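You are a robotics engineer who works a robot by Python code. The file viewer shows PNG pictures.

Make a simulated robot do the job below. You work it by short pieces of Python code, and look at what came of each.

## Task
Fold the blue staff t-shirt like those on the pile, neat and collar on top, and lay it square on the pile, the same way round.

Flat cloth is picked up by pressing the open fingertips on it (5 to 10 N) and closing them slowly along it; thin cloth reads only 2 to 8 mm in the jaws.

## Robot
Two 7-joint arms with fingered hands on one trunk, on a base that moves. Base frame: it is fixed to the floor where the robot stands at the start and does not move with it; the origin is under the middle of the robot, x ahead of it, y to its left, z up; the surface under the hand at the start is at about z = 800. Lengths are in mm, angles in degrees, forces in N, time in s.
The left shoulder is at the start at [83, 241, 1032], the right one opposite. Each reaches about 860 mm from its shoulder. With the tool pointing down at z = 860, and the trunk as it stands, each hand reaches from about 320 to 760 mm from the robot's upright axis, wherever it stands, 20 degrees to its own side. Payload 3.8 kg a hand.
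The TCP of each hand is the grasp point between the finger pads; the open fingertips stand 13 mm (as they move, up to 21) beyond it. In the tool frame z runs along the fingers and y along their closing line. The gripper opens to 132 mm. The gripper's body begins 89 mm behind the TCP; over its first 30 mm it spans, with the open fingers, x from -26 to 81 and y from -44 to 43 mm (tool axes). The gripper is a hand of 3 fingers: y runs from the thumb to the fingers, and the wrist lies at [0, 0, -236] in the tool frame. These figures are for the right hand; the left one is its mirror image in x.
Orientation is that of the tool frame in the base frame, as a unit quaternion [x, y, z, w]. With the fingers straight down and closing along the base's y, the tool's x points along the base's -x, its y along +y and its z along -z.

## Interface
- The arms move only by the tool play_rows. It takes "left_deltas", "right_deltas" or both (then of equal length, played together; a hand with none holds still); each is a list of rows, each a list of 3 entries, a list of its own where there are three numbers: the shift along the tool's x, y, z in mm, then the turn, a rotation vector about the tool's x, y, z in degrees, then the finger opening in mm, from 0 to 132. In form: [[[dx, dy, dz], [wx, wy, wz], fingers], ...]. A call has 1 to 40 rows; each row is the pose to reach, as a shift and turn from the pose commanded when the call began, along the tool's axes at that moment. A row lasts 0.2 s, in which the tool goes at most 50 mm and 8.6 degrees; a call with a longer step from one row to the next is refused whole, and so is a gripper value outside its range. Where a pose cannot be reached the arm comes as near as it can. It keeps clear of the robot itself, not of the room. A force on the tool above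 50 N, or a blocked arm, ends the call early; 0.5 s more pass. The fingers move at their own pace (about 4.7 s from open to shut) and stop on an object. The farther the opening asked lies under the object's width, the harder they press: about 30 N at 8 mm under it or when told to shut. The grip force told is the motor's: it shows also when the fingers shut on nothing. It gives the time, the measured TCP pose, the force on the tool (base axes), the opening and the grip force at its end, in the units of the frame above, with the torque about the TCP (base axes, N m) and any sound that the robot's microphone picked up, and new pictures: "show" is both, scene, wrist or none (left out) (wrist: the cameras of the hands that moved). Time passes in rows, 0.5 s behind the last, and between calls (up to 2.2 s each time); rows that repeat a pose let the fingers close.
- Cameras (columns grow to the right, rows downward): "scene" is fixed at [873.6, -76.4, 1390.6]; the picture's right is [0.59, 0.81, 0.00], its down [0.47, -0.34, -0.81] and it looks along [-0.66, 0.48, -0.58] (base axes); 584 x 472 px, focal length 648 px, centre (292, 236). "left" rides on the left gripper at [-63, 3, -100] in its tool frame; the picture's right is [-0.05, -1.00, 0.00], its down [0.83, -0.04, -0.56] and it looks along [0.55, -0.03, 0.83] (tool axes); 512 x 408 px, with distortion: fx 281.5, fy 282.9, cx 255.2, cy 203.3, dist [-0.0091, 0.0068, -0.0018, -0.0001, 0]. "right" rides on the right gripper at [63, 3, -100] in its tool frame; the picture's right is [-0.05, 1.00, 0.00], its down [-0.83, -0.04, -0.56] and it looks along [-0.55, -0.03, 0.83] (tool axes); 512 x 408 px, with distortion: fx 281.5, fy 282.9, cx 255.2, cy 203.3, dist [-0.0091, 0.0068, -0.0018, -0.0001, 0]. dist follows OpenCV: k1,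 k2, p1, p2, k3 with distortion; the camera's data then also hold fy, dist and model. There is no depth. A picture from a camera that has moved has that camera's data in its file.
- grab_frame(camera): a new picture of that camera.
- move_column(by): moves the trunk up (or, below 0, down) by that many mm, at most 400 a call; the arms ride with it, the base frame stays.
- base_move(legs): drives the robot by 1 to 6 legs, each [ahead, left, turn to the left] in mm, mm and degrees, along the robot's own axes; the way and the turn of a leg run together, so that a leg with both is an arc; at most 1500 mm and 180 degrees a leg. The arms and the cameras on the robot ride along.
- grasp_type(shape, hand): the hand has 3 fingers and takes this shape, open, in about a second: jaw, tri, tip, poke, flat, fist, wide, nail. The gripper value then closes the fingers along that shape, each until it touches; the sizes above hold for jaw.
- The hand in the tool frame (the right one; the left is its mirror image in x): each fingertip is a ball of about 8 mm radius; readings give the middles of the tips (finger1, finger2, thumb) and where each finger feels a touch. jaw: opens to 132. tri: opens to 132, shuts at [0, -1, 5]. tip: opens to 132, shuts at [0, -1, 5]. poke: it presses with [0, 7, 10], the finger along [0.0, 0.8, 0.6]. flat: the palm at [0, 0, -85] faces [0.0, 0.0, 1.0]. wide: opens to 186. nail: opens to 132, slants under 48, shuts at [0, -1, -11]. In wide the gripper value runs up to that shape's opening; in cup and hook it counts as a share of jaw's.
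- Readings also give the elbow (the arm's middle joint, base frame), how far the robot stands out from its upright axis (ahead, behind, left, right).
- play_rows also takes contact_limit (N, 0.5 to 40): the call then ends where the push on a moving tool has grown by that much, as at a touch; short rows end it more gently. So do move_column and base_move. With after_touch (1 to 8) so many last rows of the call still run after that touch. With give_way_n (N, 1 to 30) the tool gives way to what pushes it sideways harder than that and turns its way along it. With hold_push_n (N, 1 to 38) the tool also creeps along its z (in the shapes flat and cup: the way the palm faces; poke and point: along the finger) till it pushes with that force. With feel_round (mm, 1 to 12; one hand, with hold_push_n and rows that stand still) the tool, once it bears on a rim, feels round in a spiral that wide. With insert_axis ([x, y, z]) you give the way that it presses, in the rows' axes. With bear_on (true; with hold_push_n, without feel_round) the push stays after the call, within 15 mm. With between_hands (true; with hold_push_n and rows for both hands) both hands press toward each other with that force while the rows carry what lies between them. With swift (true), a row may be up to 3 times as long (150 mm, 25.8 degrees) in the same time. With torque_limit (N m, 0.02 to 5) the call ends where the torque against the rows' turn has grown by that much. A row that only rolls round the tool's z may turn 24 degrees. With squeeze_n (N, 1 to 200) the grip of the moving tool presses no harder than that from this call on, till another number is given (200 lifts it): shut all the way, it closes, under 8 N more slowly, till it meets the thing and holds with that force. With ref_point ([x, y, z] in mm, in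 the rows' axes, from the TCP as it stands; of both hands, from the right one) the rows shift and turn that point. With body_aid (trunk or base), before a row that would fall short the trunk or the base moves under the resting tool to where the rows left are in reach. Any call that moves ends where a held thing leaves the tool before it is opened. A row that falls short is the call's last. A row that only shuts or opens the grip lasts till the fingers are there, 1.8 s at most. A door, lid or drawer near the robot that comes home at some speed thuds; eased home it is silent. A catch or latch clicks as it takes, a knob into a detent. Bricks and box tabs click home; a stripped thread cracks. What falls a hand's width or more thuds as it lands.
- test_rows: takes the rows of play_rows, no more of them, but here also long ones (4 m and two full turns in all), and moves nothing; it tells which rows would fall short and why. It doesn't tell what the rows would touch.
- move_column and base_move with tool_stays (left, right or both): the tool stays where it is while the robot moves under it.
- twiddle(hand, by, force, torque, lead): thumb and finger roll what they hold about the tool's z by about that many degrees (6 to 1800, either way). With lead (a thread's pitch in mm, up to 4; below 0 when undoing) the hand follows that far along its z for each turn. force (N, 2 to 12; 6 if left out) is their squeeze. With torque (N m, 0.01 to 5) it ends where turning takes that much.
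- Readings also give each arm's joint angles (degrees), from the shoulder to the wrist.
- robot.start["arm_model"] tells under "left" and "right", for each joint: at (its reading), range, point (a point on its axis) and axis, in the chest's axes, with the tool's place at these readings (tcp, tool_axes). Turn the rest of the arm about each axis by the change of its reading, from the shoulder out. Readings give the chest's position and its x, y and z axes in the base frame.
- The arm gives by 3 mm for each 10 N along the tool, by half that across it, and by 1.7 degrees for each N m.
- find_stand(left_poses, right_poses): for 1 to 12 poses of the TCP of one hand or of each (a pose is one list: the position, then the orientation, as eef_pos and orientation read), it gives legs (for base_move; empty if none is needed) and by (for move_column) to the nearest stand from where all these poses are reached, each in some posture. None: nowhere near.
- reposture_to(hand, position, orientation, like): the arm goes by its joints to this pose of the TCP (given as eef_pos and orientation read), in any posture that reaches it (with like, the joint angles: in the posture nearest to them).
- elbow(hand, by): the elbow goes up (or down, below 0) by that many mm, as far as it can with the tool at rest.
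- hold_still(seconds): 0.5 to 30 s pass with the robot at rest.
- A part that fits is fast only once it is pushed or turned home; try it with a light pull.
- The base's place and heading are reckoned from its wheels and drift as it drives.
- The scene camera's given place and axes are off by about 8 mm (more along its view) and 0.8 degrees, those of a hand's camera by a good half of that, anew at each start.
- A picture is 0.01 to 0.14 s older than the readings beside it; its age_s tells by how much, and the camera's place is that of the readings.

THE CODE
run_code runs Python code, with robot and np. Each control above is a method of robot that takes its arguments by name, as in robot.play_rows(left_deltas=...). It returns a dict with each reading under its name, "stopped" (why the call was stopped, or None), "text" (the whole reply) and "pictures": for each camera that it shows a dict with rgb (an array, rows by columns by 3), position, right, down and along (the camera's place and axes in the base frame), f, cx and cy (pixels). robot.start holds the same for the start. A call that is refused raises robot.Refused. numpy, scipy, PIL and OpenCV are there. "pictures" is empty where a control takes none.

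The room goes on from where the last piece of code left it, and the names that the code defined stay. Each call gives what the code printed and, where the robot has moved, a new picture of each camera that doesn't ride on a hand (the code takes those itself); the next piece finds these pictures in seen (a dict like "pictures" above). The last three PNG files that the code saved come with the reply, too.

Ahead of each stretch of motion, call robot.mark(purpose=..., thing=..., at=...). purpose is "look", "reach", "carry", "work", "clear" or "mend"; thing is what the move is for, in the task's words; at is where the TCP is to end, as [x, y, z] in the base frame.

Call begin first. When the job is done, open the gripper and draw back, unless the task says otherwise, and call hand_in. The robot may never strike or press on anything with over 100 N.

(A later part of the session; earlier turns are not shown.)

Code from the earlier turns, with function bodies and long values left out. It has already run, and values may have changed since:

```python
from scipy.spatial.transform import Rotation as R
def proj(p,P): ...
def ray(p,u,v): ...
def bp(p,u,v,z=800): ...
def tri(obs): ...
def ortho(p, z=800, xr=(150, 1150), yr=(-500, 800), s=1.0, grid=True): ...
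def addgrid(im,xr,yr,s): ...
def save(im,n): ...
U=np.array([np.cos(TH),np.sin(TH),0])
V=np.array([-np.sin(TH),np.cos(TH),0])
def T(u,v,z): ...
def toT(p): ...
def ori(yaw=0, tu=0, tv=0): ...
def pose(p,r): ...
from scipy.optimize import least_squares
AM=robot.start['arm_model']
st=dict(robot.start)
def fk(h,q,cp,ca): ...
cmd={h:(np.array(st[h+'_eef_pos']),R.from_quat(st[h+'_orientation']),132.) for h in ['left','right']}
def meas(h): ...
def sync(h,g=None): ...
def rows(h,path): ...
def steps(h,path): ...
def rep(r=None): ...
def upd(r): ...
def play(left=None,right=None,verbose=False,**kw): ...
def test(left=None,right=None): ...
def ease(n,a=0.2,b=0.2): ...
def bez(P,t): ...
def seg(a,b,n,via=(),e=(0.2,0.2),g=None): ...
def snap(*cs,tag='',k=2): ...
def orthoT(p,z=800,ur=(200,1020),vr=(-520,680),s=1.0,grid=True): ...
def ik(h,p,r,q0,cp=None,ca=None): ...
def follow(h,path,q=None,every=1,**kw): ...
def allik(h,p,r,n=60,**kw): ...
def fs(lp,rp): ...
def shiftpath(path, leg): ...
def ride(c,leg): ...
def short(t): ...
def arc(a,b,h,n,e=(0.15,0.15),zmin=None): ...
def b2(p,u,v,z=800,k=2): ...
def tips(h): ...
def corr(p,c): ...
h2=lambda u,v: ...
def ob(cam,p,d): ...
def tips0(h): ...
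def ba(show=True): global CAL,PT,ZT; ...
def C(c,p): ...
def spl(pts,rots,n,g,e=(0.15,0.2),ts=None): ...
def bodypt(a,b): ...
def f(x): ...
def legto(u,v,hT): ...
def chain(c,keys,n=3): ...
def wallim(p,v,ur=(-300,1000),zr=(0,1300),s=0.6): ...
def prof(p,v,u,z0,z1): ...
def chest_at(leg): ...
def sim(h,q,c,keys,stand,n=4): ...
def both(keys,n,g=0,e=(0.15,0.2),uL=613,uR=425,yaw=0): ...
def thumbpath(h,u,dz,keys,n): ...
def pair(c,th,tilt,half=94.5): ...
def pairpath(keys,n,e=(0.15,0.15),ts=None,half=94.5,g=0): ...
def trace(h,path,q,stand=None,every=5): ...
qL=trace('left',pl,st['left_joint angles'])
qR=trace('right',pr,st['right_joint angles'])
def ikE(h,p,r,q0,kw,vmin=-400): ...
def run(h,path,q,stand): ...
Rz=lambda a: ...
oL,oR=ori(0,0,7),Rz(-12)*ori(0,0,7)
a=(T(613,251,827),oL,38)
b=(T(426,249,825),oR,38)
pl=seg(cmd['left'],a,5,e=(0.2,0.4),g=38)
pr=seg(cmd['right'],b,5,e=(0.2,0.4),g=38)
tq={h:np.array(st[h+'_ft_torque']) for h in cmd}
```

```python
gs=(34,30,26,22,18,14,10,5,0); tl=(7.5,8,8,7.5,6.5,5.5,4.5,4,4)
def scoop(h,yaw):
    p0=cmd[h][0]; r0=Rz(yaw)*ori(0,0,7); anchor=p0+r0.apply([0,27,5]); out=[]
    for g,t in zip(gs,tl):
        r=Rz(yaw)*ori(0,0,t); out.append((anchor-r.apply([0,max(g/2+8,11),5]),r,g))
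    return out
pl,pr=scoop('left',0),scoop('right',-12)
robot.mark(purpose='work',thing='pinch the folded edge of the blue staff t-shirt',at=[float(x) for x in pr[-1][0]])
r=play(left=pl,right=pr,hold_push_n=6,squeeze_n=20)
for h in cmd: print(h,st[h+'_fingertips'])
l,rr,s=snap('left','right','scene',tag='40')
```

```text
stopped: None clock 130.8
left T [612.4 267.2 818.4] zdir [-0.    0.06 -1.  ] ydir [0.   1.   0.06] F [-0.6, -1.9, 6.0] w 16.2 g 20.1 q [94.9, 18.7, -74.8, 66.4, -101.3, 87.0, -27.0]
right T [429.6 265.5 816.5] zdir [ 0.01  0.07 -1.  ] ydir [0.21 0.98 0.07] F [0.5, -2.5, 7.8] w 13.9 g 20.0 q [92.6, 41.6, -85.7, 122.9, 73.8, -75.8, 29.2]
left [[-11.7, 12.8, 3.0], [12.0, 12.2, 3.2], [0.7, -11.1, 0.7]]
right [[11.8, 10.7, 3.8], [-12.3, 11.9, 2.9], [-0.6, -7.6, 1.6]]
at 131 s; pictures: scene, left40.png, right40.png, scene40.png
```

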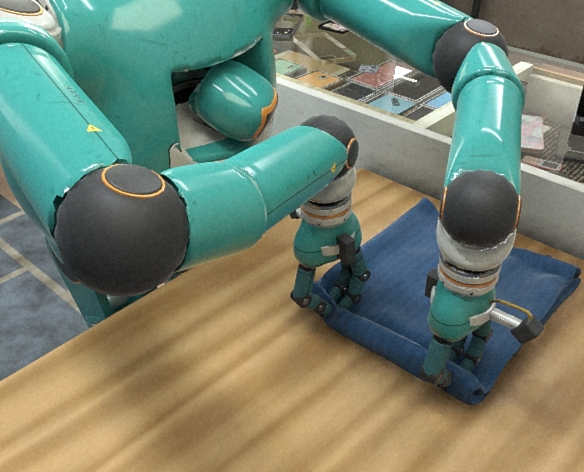

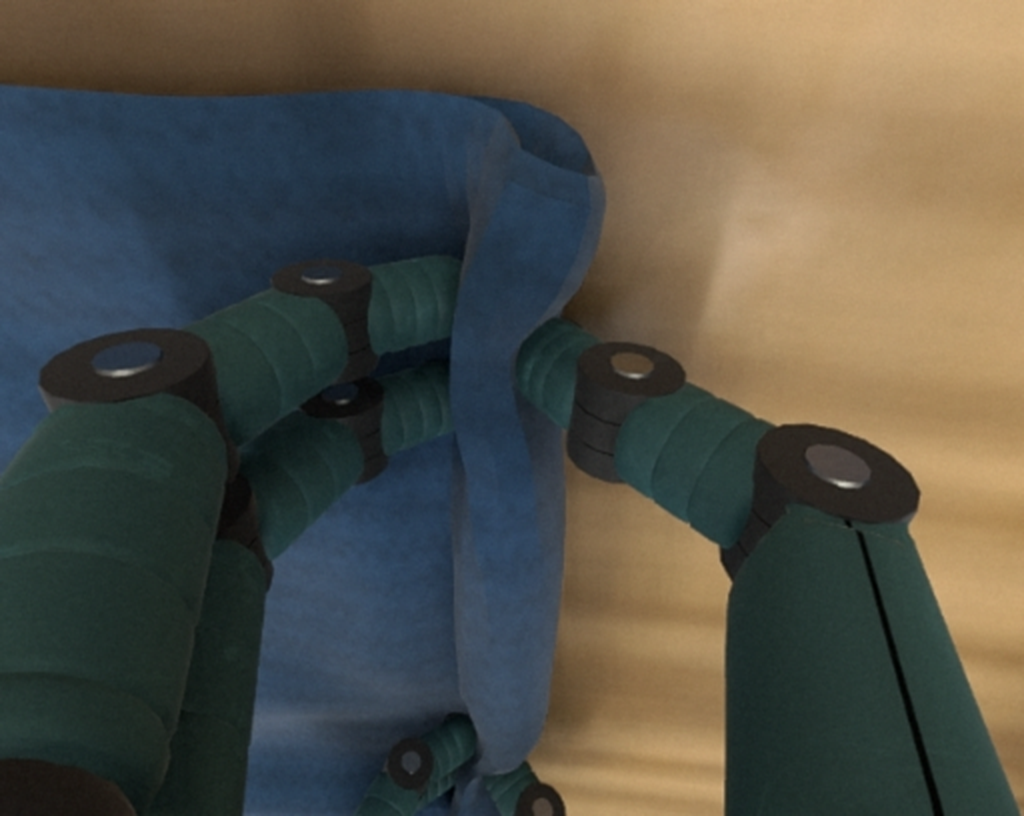

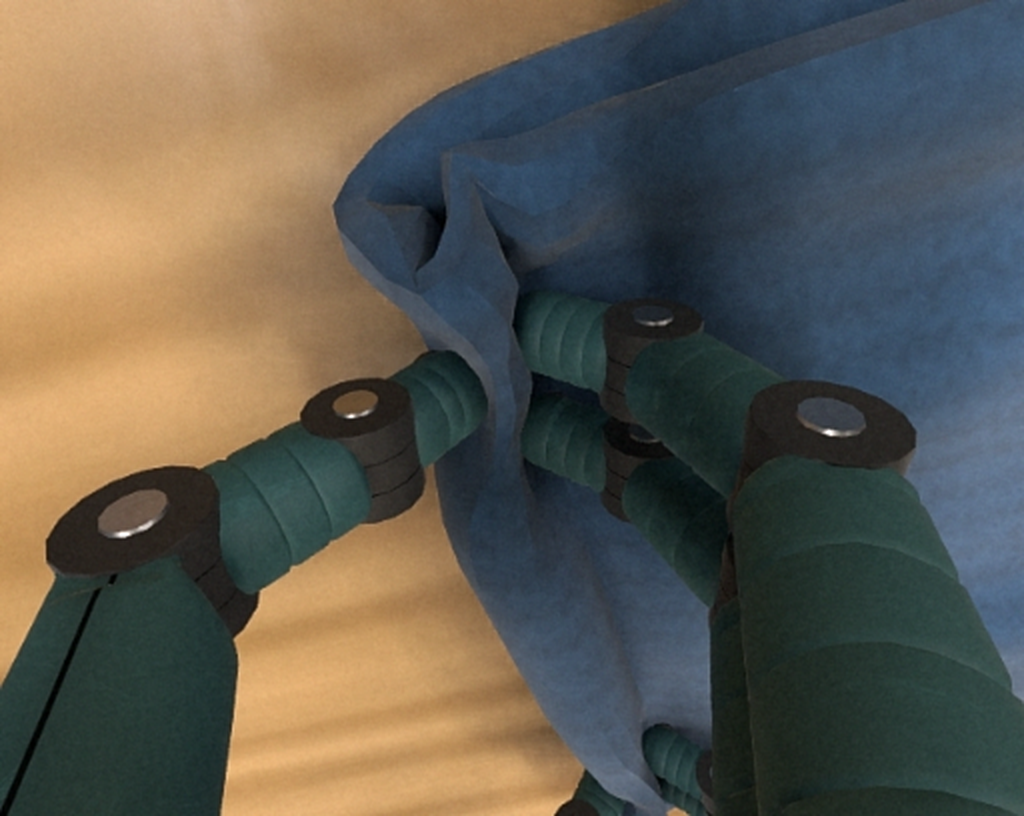

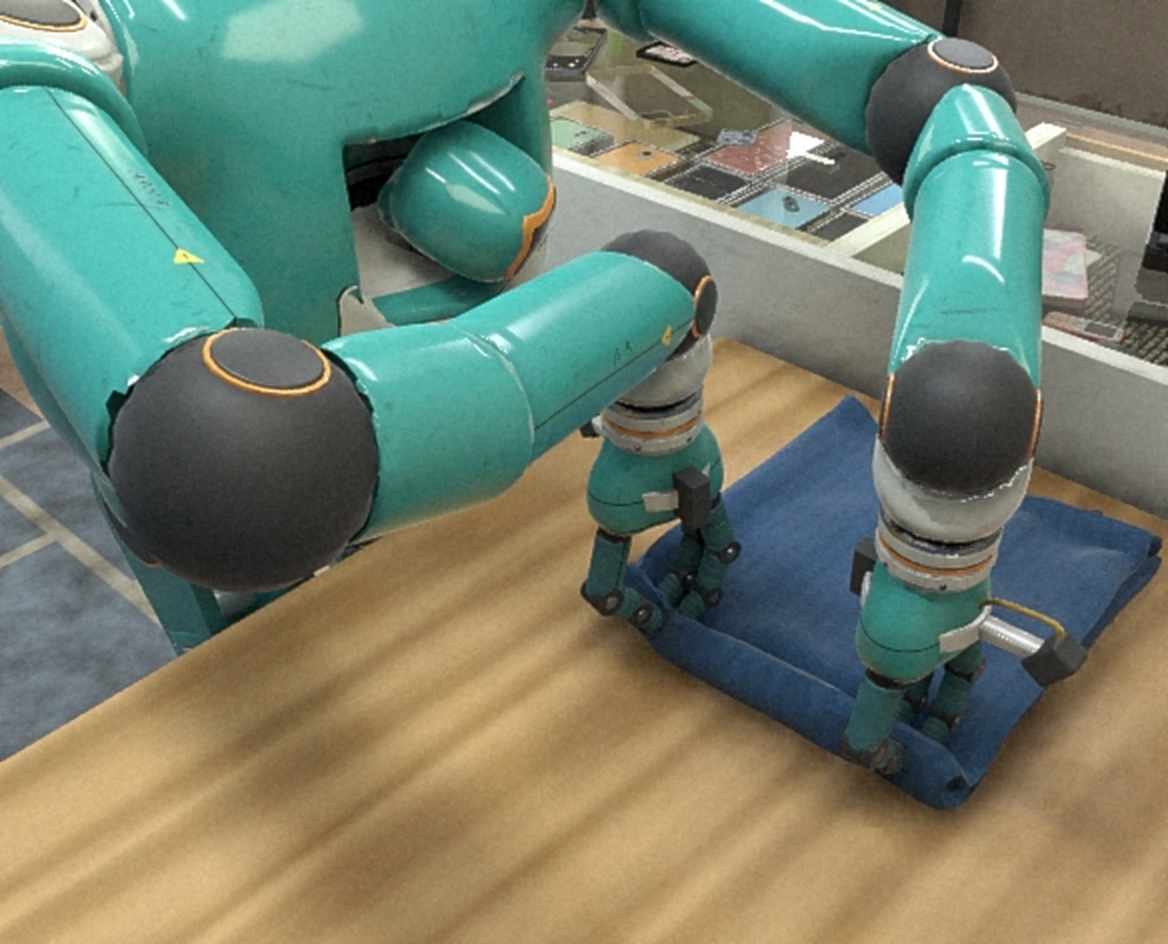

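```python
def pair(c,th,tilt,half=93,ry=-12):
    d=Rz(th).apply(U)*half
    return (T(*c)+d,Rz(th)*ori(0,0,tilt),0),(T(*c)-d,Rz(th+ry)*ori(0,0,tilt),0)
KA=[(521,266,820,0,4),(521,250,900,5,2),(535,222,995,26,-10),(590,212,1090,60,-28),(690,245,1165,96,-48),(790,300,1190,120,-58)]
plA,prA=pairpath(KA,36,half=93)
r=test(left=plA,right=prA)
qL=trace('left',plA,st['left_joint angles'],every=7); qR=trace('right',prA,st['right_joint angles'],every=7)
for t0,t1,F in [(-58,0,(55,45,-26)),(-58,-10,(45,45,-26)),(-62,-10,(40,50,-26)),(-58,-5,(55,55,-28))]:
    leg=legto(*F); a,b=ride(plA[-1],leg),ride(prA[-1],leg); c=toT((a[0]+b[0])/2)
    KC=[(*c,116+F[2],-58),(785,-290,1175,90,t0),(735,-290,1095,90,t0*.8+t1*.2),(650,-290,1005,90,t0*.5+t1*.5),(560,-290,915,90,t0*.2+t1*.8),(495,-290,860,90,t1)]
    pl2,pr2=pairpath(KC,20,e=(0,0),half=93)
    a=run('right',pr2,qR,F); b=run('left',pl2,qL,F)
    print(t0,t1,F,c.round(),'err',round(max(o[1] for o in a),1),round(max(o[1] for o in b),1),'elbow v',[int(o[2][1]) for o in a[::2]+a[-1:]],'q7',[int(o[0][6]) for o in a[::4]],'q6',[int(o[0][5]) for o in a[::4]],'q4',int(min(o[0][3] for o in a)),int(min(o[0][3] for o in b)),'Lq6',int(max(o[0][5] for o in b)))
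```

```text
L steps (np.float64(17.0), np.float64(7.1))
R steps (np.float64(29.5), np.float64(7.1))
every row is in reach
left fingertips at the last pose, as now bent (base frame): [[644.0, 528.0, 1175.0], [660.0, 510.0, 1175.0], [660.0, 526.0, 1196.0]]
right fingertips at the last pose, as now bent (base frame): [[781.0, 369.0, 1176.0], [769.0, 389.0, 1176.0], [782.0, 383.0, 1194.0]]
left 0 [614. 266. 822.] [  95.   18.  -75.   66. -101.   87.  -27.] 0.0 elb [ 453.  499. 1094.] wr [ 614.  249. 1058.]
left 7 [613. 259. 889.] [100.  20. -71.  69. -97.  93. -22.] 0.0 elb [ 458.  502. 1128.] wr [ 614.  247. 1125.]
left 14 [619. 263. 996.] [103.  31. -60.  80. -93.  92.   3.] 0.0 elb [ 456.  555. 1166.] wr [ 600.  300. 1229.]
left 21 [ 641.  299. 1104.] [ 106.   43.  -54.   99. -105.   89.   49.] 0.0 elb [ 438.  615. 1203.] wr [ 530.  349. 1306.]
left 28 [ 697.  350. 1176.] [ 115.   40.  -61.   96. -128.  102.   81.] 0.0 elb [ 440.  583. 1243.] wr [ 517.  305. 1322.]
left 35 [ 743.  381. 1190.] [ 118.   34.  -67.   80. -137.  105.   86.] 0.0 elb [ 446.  544. 1250.] wr [ 570.  280. 1315.]
right 0 [428. 266. 822.] [ 93.  42. -85. 123.  74. -76.  29.] 0.0 elb [ 483.  -38. 1118.] wr [ 425.  249. 1058.]
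right 7 [428. 247. 889.] [ 99.  47. -80. 128.  85. -80.  25.] 0.0 elb [ 480.  -56. 1164.] wr [ 426.  236. 1125.]
right 14 [452. 180. 996.] [111.  55. -73. 126. 103. -97.  -5.] 0.0 elb [ 463.  -77. 1238.] wr [ 442.  221. 1229.]
right 21 [ 565.  130. 1104.] [ 120.   61.  -73.  119.   88. -109.  -59.] 0.0 elb [ 439.  -95. 1285.] wr [ 466.  202. 1306.]
right 28 [ 742.  170. 1176.] [ 118.   63.  -74.  102.   63.  -78. -108.] 0.0 elb [ 436. -107. 1277.] wr [ 557.  163. 1322.]
right 35 [ 836.  219. 1190.] [ 115.   55.  -73.   80.   65.  -56. -132.] 0.0 elb [ 461.  -70. 1255.] wr [ 646.  158. 1315.]
-58 0 (55, 45, -26) [ 671. -273. 1190.] err 1.2 0.0 elbow v [-404, -338, -288, -339, -375, -394, -409, -421, -430, -436, -438] q7 [-138, -169, -151, -150, -150] q6 [-52, -45, -54, -65, -72] q4 18 48 Lq6 99
-58 -10 (45, 45, -26) [ 661. -273. 1190.] err 8.9 0.0 elbow v [-401, -319, -283, -326, -372, -396, -415, -430, -441, -448, -452] q7 [-139, -169, -150, -145, -143] q6 [-52, -43, -49, -56, -60] q4 17 44 Lq6 98
-62 -10 (40, 50, -26) [ 656. -268. 1190.] err 4.4 0.0 elbow v [-398, -326, -280, -332, -372, -393, -410, -424, -434, -441, -444] q7 [-138, -169, -147, -145, -144] q6 [-51, -38, -45, -54, -59] q4 17 45 Lq6 98
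-58 -5 (55, 55, -28) [ 660. -285. 1190.] err 11.1 0.0 elbow v [-395, -312, -281, -311, -359, -382, -399, -414, -424, -431, -433] q7 [-139, -169, -154, -150, -150] q6 [-52, -42, -51, -60, -66] q4 19 49 Lq6 99
at 131 s; pictures: scene
```

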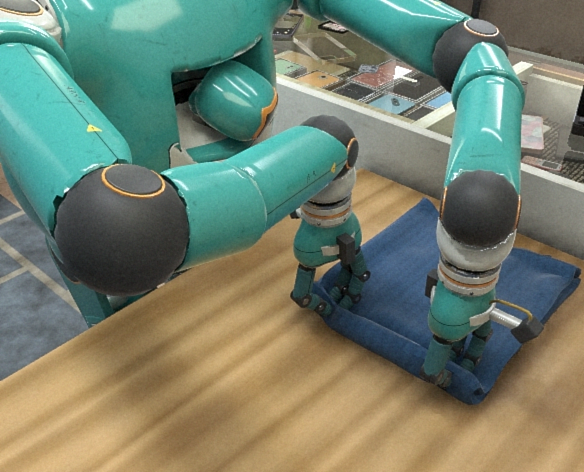

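```python
robot.mark(purpose='carry',thing='folded blue staff t-shirt',at=[float(x) for x in prA[-1][0]])
r=play(left=plA,right=prA); print(toT(st['left_elbow']).round(),toT(st['right_elbow']).round(),st['stands out'])
l,rr,s=snap('left','right','scene',tag='41')
```

```text
stopped: None clock 138.4
left T [ 744.2  383.  1187.2] zdir [ 0.73  0.43 -0.53] ydir [-0.46 -0.27 -0.85] F [0.8, -1.8, -0.5] w 10.3 g 19.9 q [120.0, 34.8, -71.8, 80.8, -133.0, 102.7, 88.3]
right T [ 837.   221.2 1187.7] zdir [ 0.8   0.25 -0.54] ydir [-0.51 -0.18 -0.84] F [-1.8, 1.6, -1.4] w 10.1 g 20.5 q [118.8, 54.9, -80.3, 79.8, 67.8, -53.0, -130.9]
[ 442.  547. 1262.] [ 457.  -67. 1273.] [750.0, 280.0, 320.0, 430.0]
at 139 s; pictures: scene, left41.png, right41.png, scene41.png
```

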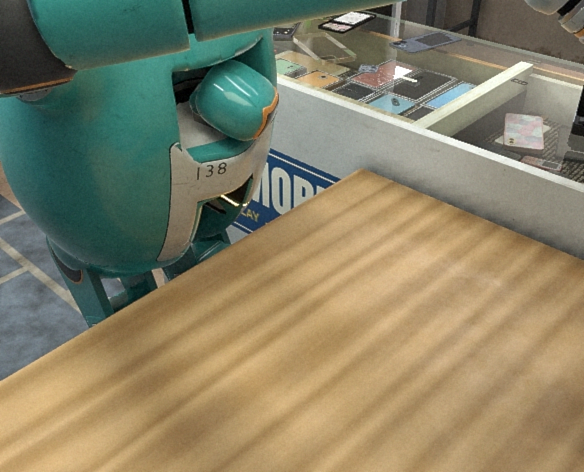

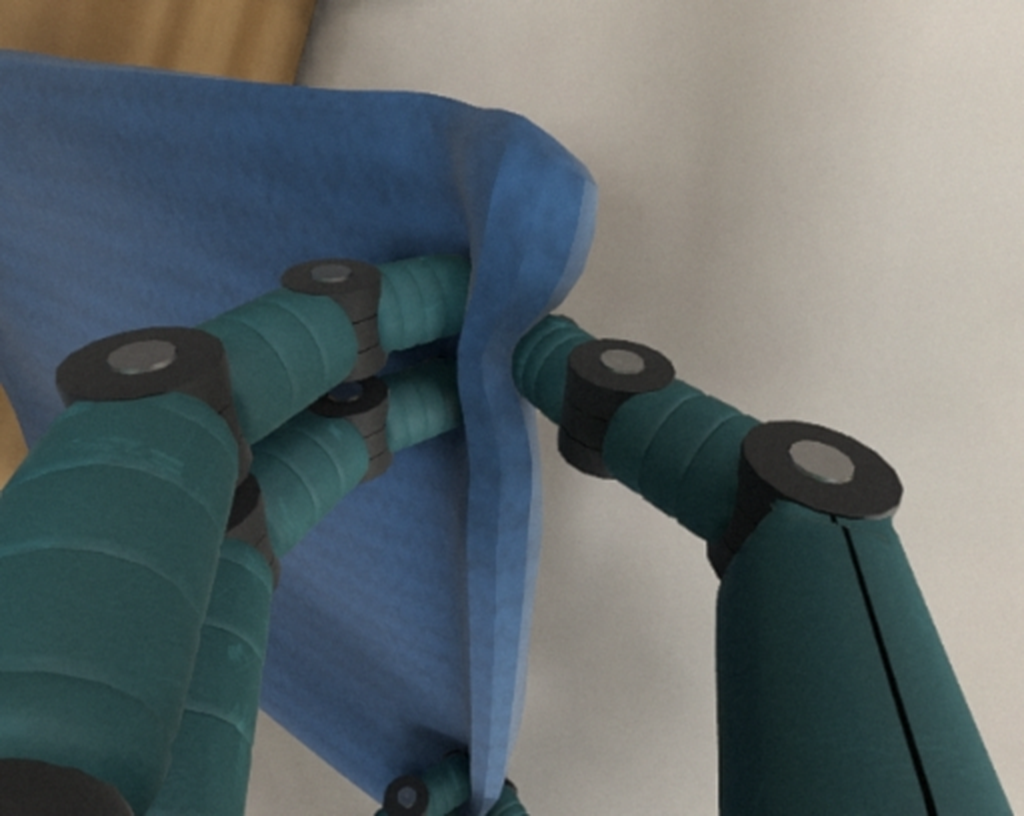

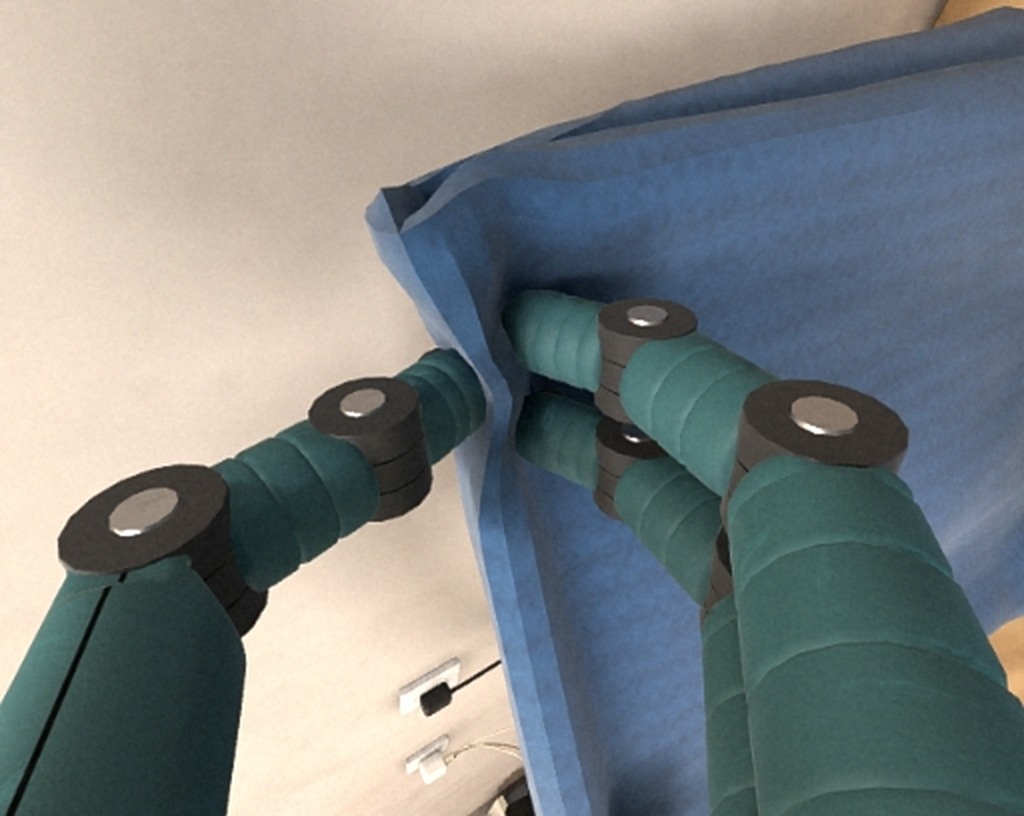

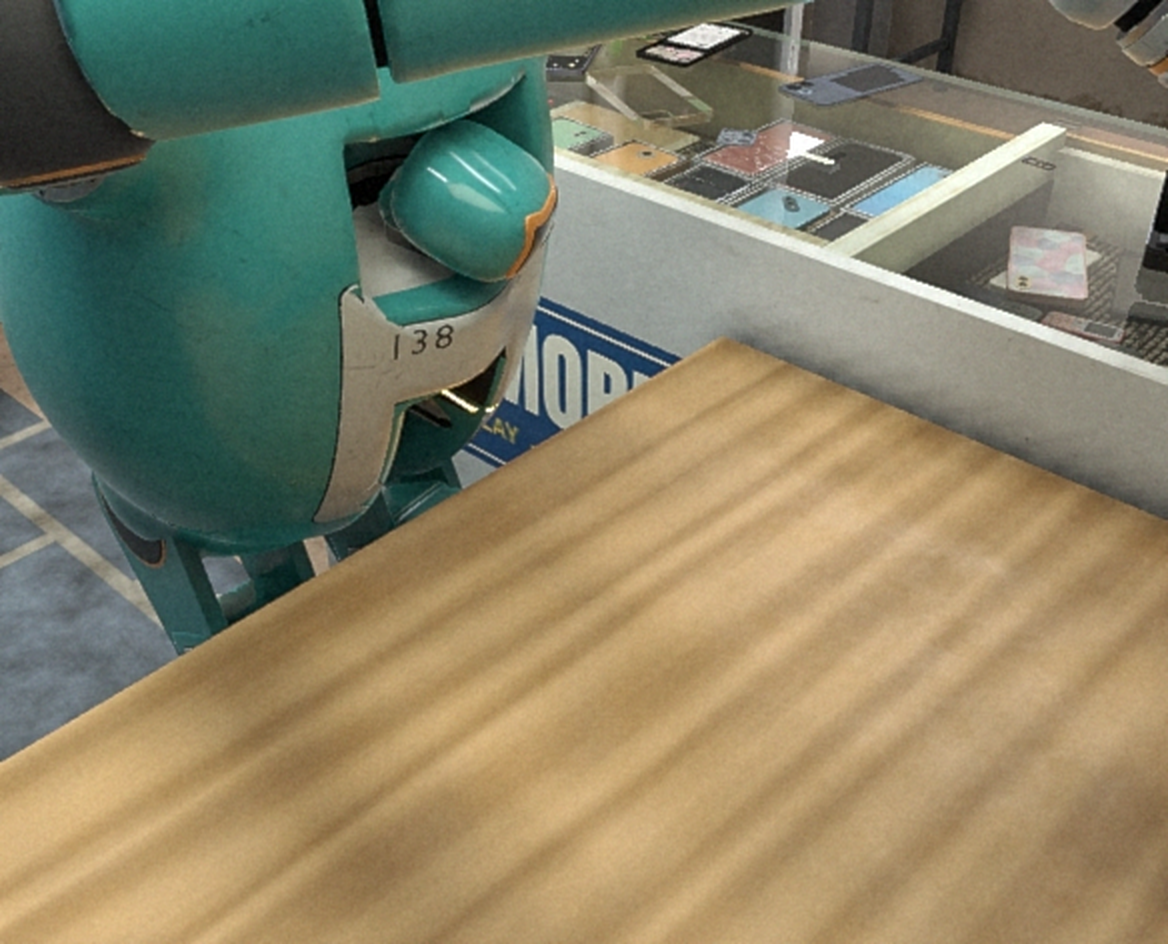

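```python
def arcleg(leg):
    h=np.radians(leg[2])/2; d=Rz(-leg[2]/2).apply([leg[0],leg[1],0])/(np.sinc(h/np.pi)); return [float(d[0]),float(d[1]),float(leg[2])]
F=(66,60,-26); leg=legto(*F); print(leg,arcleg(leg),toT(ride((np.array(st['right_elbow']),Rz(0),0),leg)[0]))
robot.mark(purpose='carry',thing='folded blue staff t-shirt',at=[float(v) for v in ride(cmd['right'],leg)[0]])
r=robot.base_move(legs=[arcleg(leg)]); upd(r); sync('left'); sync('right'); rep(); x,y,hd=st['robot x, y, heading']; print(toT([x,y,0]),hd-11.3,st['stands out'],toT(st['right_elbow']).round())
l,rr,s=snap('left','right','scene',tag='42')
```

```text
[-45.93680724931394, -203.53989234106814, -30.099999999999998] [8.588820427742121, -210.90334557672784, -30.099999999999998] [ 209.97718492 -408.61569567 1273.        ]
stopped: None clock 142.0
left T [ 686.5 -161.  1186.7] zdir [ 0.85  0.01 -0.53] ydir [-0.53 -0.01 -0.85] F [-0.4, -1.8, -0.2] w 10.3 g 20.0 q [120.0, 34.8, -71.7, 80.7, -132.9, 102.6, 88.1]
right T [ 687.6 -347.1 1187.3] zdir [ 0.83 -0.17 -0.53] ydir [-0.52  0.1  -0.85] F [-0.7, 1.8, -1.1] w 10.1 g 19.5 q [118.6, 55.2, -80.3, 80.2, 67.4, -52.7, -130.3]
[66.35590783 56.49295086  0.        ] -25.3 [750.0, 280.0, 320.0, 440.0] [ 214. -412. 1272.]
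at 143 s; pictures: scene, left42.png, right42.png, scene42.png
```

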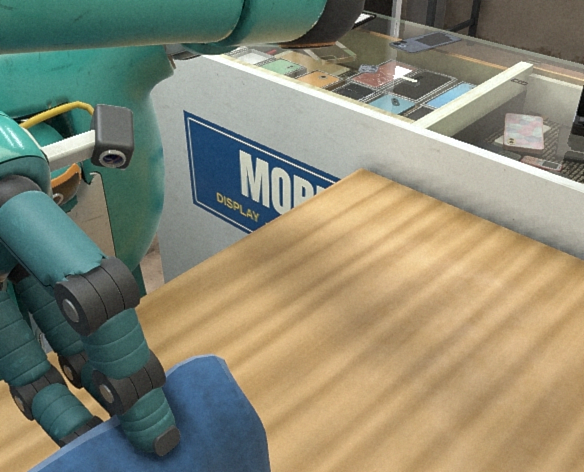

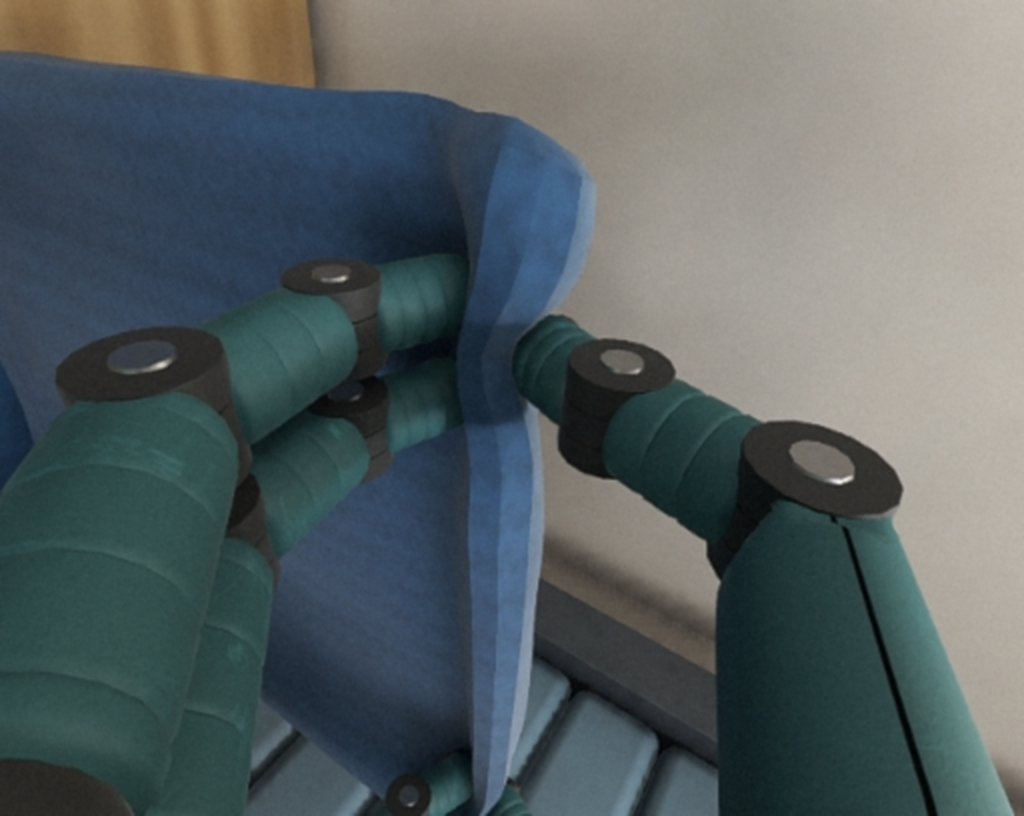

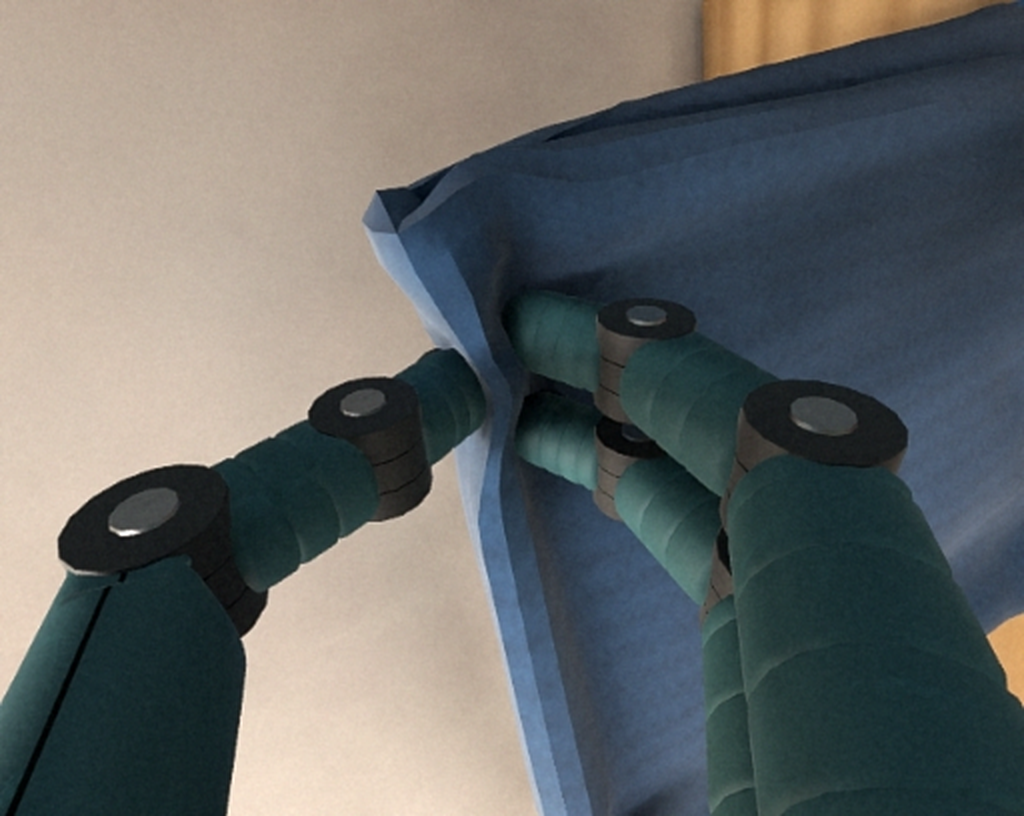

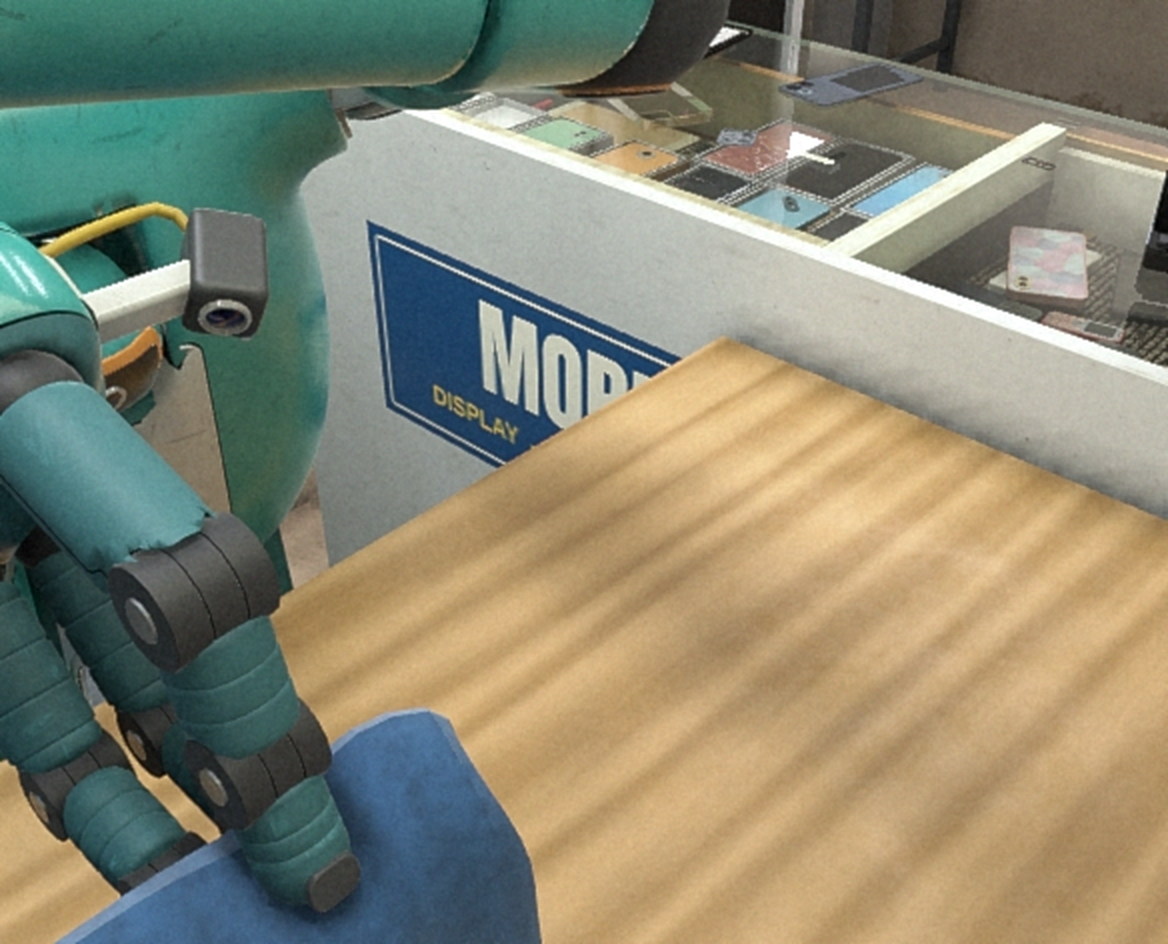

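```python
Lc,Rc,Sc=C('left',l),C('right',rr),C('scene',s)
th=tips('left')[2]
print('thumb pred',proj(Sc,th)*2,'cam pred',proj(Sc,Lc['position'])*2,proj(Sc,l['position'])*2)
print('thumb seen',toT(bp(Sc,*h2(298,852),th[2])).round(1),toT(th).round(1))
print('cam seen',toT(bp(Sc,*h2(225,316),Lc['position'][2])).round(1),toT(Lc['position']).round(1))
print('wall',b2(Lc,310,0,801),b2(Lc,316,85,801),b2(Rc,703,0,801),b2(Rc,705,78,801))
def onu(p,x,y,u):
    d=ray(p,*h2(x,y)); t=(u-p['position']@U)/(d@U); return toT(p['position']+t*d).round()
def onv(p,x,y,v):
    d=ray(p,*h2(x,y)); t=(v-p['position']@V)/(d@V); return toT(p['position']+t*d).round()
for u in (690,700,710,720):
    print(u,'L side',onu(Lc,300,86,u),onu(Lc,0,53,u),'L bottom',onu(Lc,0,362,u),onu(Lc,32,440,u),'L other',onu(Lc,265,715,u),'| R side',onu(Rc,700,82,u),onu(Rc,1020,3,u),'R other',onu(Rc,990,635,u),onu(Rc,1023,612,u))
print('scene side',[toT(tri([(Sc,*h2(432,710)),(Lc,*h2(515,118))])).round()],[onv(Sc,x,y,-116) for x,y in [(500,790),(535,870),(540,940)]])
print('pile seen',b2(Lc,0,470,830),b2(Lc,25,430,830))
```

```text
thumb pred [308.81210396 851.10084636] cam pred [230.10397865 349.0648231 ] [253.27588572 341.37233244]
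thumb seen [ 691.7 -162.7 1195.1] [ 693.2 -161.3 1195.1]
cam seen [ 587.5  -97.  1237.9] [ 601.5 -105.3 1237.9]
wall [997.3 -99.6 801. ] [ 993.7 -159.7  801. ] [ 966.6 -480.3  801. ] [ 965.4 -425.3  801. ]
690 L side [ 690. -118. 1135.] [ 690. -122. 1007.] L bottom [ 690. -277.  865.] [ 690. -338.  850.] L other [ 690. -473. 1030.] | R side [ 690. -397. 1123.] [ 690. -408.  974.] R other [690. -50. 848.] [690. -33. 790.]
700 L side [ 700. -120. 1123.] [ 700. -124.  981.] L bottom [ 700. -297.  822.] [ 700. -364.  806.] L other [ 700. -514. 1006.] | R side [ 700. -398. 1112.] [ 700. -411.  947.] R other [700. -15. 808.] [700.   4. 743.]
710 L side [ 710. -121. 1111.] [ 710. -126.  955.] L bottom [ 710. -316.  780.] [ 710. -390.  762.] L other [ 710. -556.  983.] | R side [ 710. -399. 1100.] [ 710. -413.  920.] R other [710.  21. 768.] [710.  41. 697.]
720 L side [ 720. -123. 1100.] [ 720. -128.  929.] L bottom [ 720. -335.  738.] [ 720. -417.  718.] L other [ 720. -597.  959.] | R side [ 720. -400. 1089.] [ 720. -415.  893.] R other [720.  56. 727.] [720.  78. 651.]
scene side [array([ 680., -118., 1190.])] [array([ 694., -116., 1173.]), array([ 703., -116., 1155.]), array([ 704., -116., 1132.])]
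pile seen [ 672.8 -360.4  830. ] [ 693.7 -341.1  830. ]
at 143 s; pictures: none, as the robot has not moved
```

```python
def cur():
    c=toT((cmd['left'][0]+cmd['right'][0])/2); return c
c=cur(); print(c)
for t0 in (-62,-68,-74):
  for ue in (795,805):
    K1=[(*c,90.7,-58),(755,-275,1188,90.7,(-58+t0)/2),(ue,-283,1168,90.7,t0)]
    p1=pairpath(K1,12,half=92)
    K2=[(ue,-283,1168,90.7,t0),(ue-8,-283,1140,90.7,t0),(745,-283,1092,90.7,t0+8),(650,-283,1005,90.7,-40),(570,-283,925,90.7,-22),(502,-283,856,90.7,-8)]
    p2=pairpath(K2,24,half=92)
    print(t0,ue,short(robot.test_rows(left_deltas=rows('left',p1[0]+p2[0]),right_deltas=rows('right',p1[1]+p2[1]))['text'])[:330])
    x,y,hd=st['robot x, y, heading']; b=toT([x,y,0]); here=(b[0],b[1],hd-11.3)
    a=run('right',p1[1]+p2[1],st['right_joint angles'],here)
    print('   err',round(max(o[1] for o in a),1),[int(o[2][1]) for o in a[::3]+a[-1:]],a[11][0].round())
```

```text
[ 687.03887194 -254.04741376 1187.        ]
-62 795 every row is in reach
   err 0.0 [-410, -387, -360, -338, -331, -341, -356, -383, -421, -439, -444, -449, -449] [ 115.   34.  -78.   38.   76.  -40. -154.]
-62 805 every row is in reach
   err 0.0 [-410, -388, -359, -325, -309, -321, -346, -383, -421, -439, -444, -449, -450] [ 115.   29.  -76.   30.   79.  -39. -161.]
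-68 795 every row is in reach
   err 0.0 [-410, -391, -371, -357, -352, -359, -373, -396, -423, -437, -444, -449, -449] [ 113.   38.  -80.   48.   65.  -34. -140.]
-68 805 every row is in reach
   err 0.0 [-410, -392, -370, -347, -337, -344, -364, -396, -423, -437, -444, -449, -449] [ 114.   34.  -80.   42.   68.  -33. -145.]
-74 795 every row is in reach
   err 0.0 [-411, -395, -379, -369, -366, -371, -385, -407, -426, -437, -445, -449, -450] [ 111.   40.  -80.   54.   49.  -30. -126.]
-74 805 every row is in reach
   err 0.0 [-411, -396, -378, -361, -354, -358, -377, -407, -426, -437, -445, -449, -450] [ 111.   37.  -81.   49.   52.  -28. -130.]
at 143 s; pictures: scene
```

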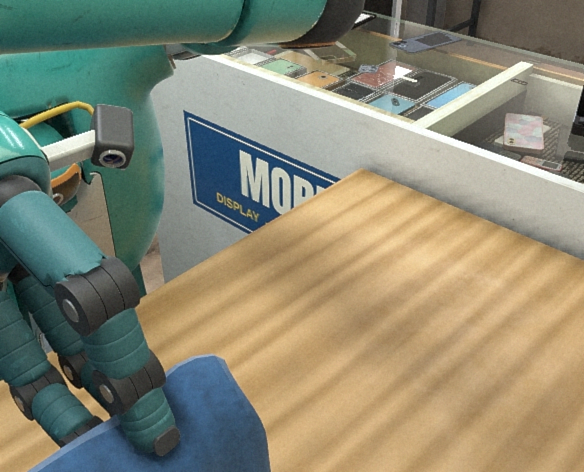

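```python
K1=[(*c,90.7,-58),(755,-273,1190,90.7,-62),(803,-283,1178,90.7,-65)]
p1=pairpath(K1,13,half=92,e=(0.3,0.4))
robot.mark(purpose='carry',thing='folded blue staff t-shirt',at=[float(x) for x in p1[1][-1][0]])
r=play(left=p1[0],right=p1[1]); print(toT(st['right_elbow']).round())
l,rr,s=snap('left','right','scene',tag='43')
```

```text
stopped: None clock 146.3
left T [ 801.7 -191.3 1177.6] zdir [ 0.91  0.01 -0.42] ydir [-0.42 -0.01 -0.91] F [-0.4, -1.0, -0.5] w 9.9 g 20.2 q [118.4, 25.7, -77.0, 50.8, -141.9, 81.3, 78.5]
right T [ 804.2 -374.1 1177.5] zdir [ 0.89 -0.18 -0.42] ydir [-0.41  0.08 -0.91] F [-0.3, 0.7, -0.5] w 10.1 g 19.5 q [114.7, 32.6, -76.1, 37.2, 73.1, -37.1, -153.6]
[ 299. -327. 1228.]
at 147 s; pictures: scene, left43.png, right43.png, scene43.png
```

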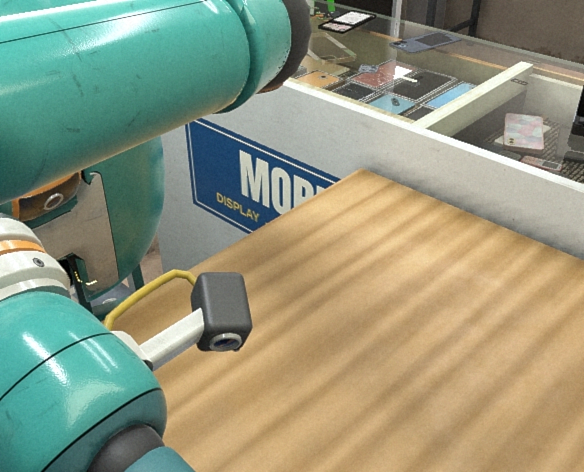

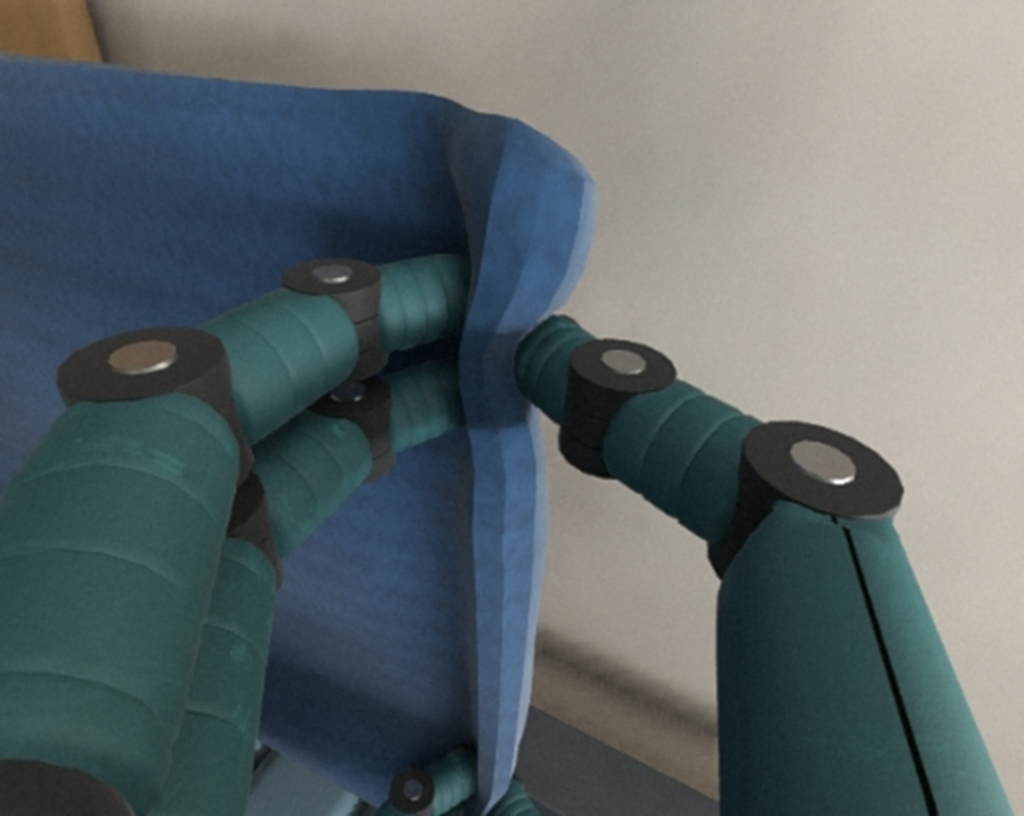

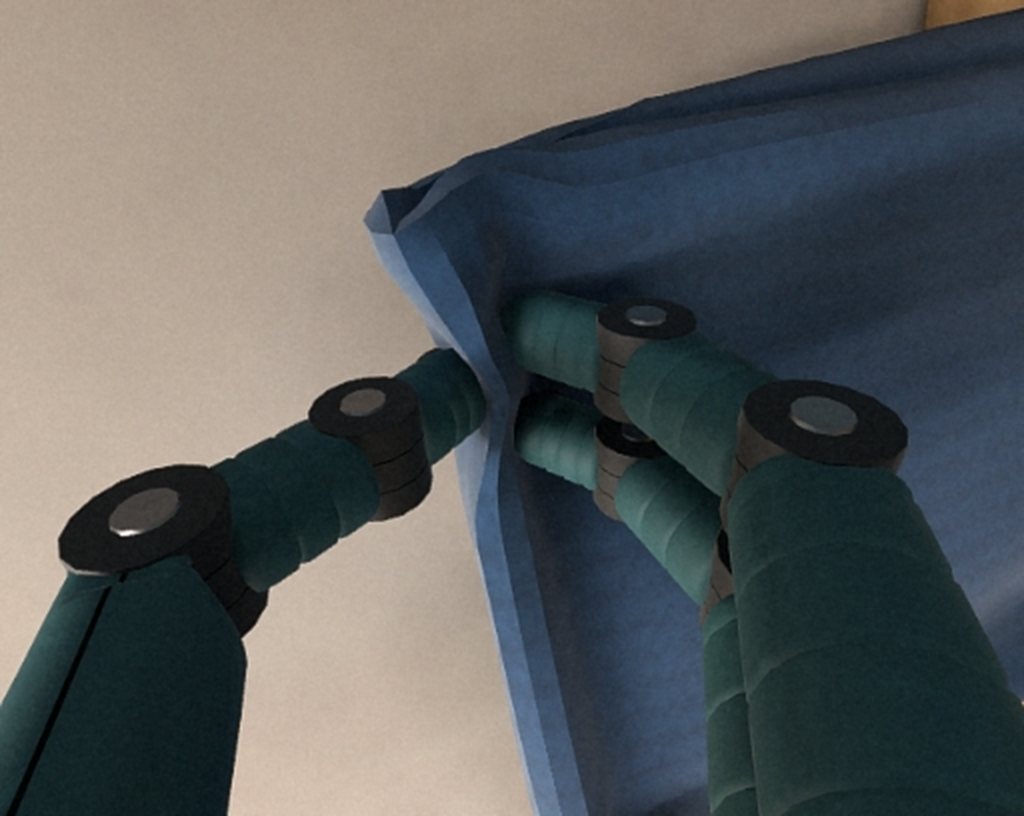

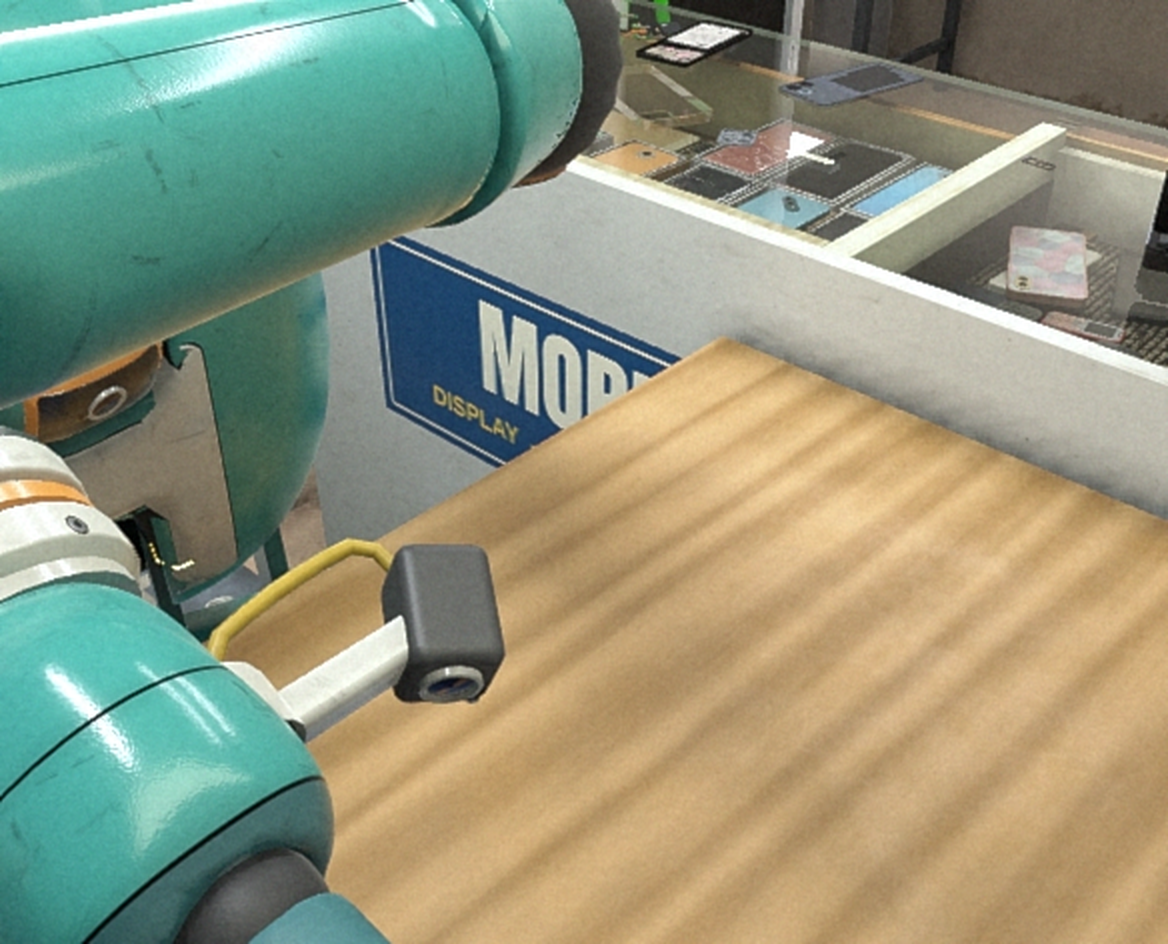

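```python
K2=[(803,-283,1178,90.7,-65),(800,-283,1150,90.7,-63),(778,-283,1118,90.7,-56),(738,-283,1080,90.7,-46),(685,-283,1032,90.7,-33)]
p2=pairpath(K2,15,half=92,e=(0.2,0.25),ts=[0,0.17,0.4,0.67,1])
r=test(left=p2[0],right=p2[1])
if 'fall short' not in r['text']:
    robot.mark(purpose='carry',thing='lay the folded blue staff t-shirt on the pile',at=[float(x) for x in p2[1][-1][0]])
    r=play(left=p2[0],right=p2[1]); print(toT(st['right_elbow']).round())
    l,rr,s=snap('left','right','scene',tag='44')
```

```text
L steps (np.float64(18.6), np.float64(3.4))
R steps (np.float64(18.6), np.float64(3.4))
every row is in reach
left fingertips at the last pose, as now bent (base frame): [[698.0, -43.0, 1023.0], [704.0, -66.0, 1022.0], [717.0, -51.0, 1036.0]]
right fingertips at the last pose, as now bent (base frame): [[740.0, -245.0, 1023.0], [739.0, -221.0, 1023.0], [754.0, -233.0, 1036.0]]
stopped: None clock 150.4
left T [ 683.4 -191.9 1031.8] zdir [ 0.55  0.01 -0.84] ydir [-0.84 -0.01 -0.55] F [0.2, -0.7, 0.1] w 8.0 g 20.0 q [109.1, 26.3, -67.5, 63.9, -122.2, 94.9, 83.2]
right T [ 685.7 -374.7 1032.5] zdir [ 0.54 -0.11 -0.84] ydir [-0.82  0.16 -0.55] F [0.4, 1.4, -0.3] w 8.8 g 19.7 q [109.6, 43.9, -79.0, 58.0, 84.9, -62.5, -153.1]
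[ 263. -385. 1212.]
at 151 s; pictures: scene, left44.png, right44.png, scene44.png
```

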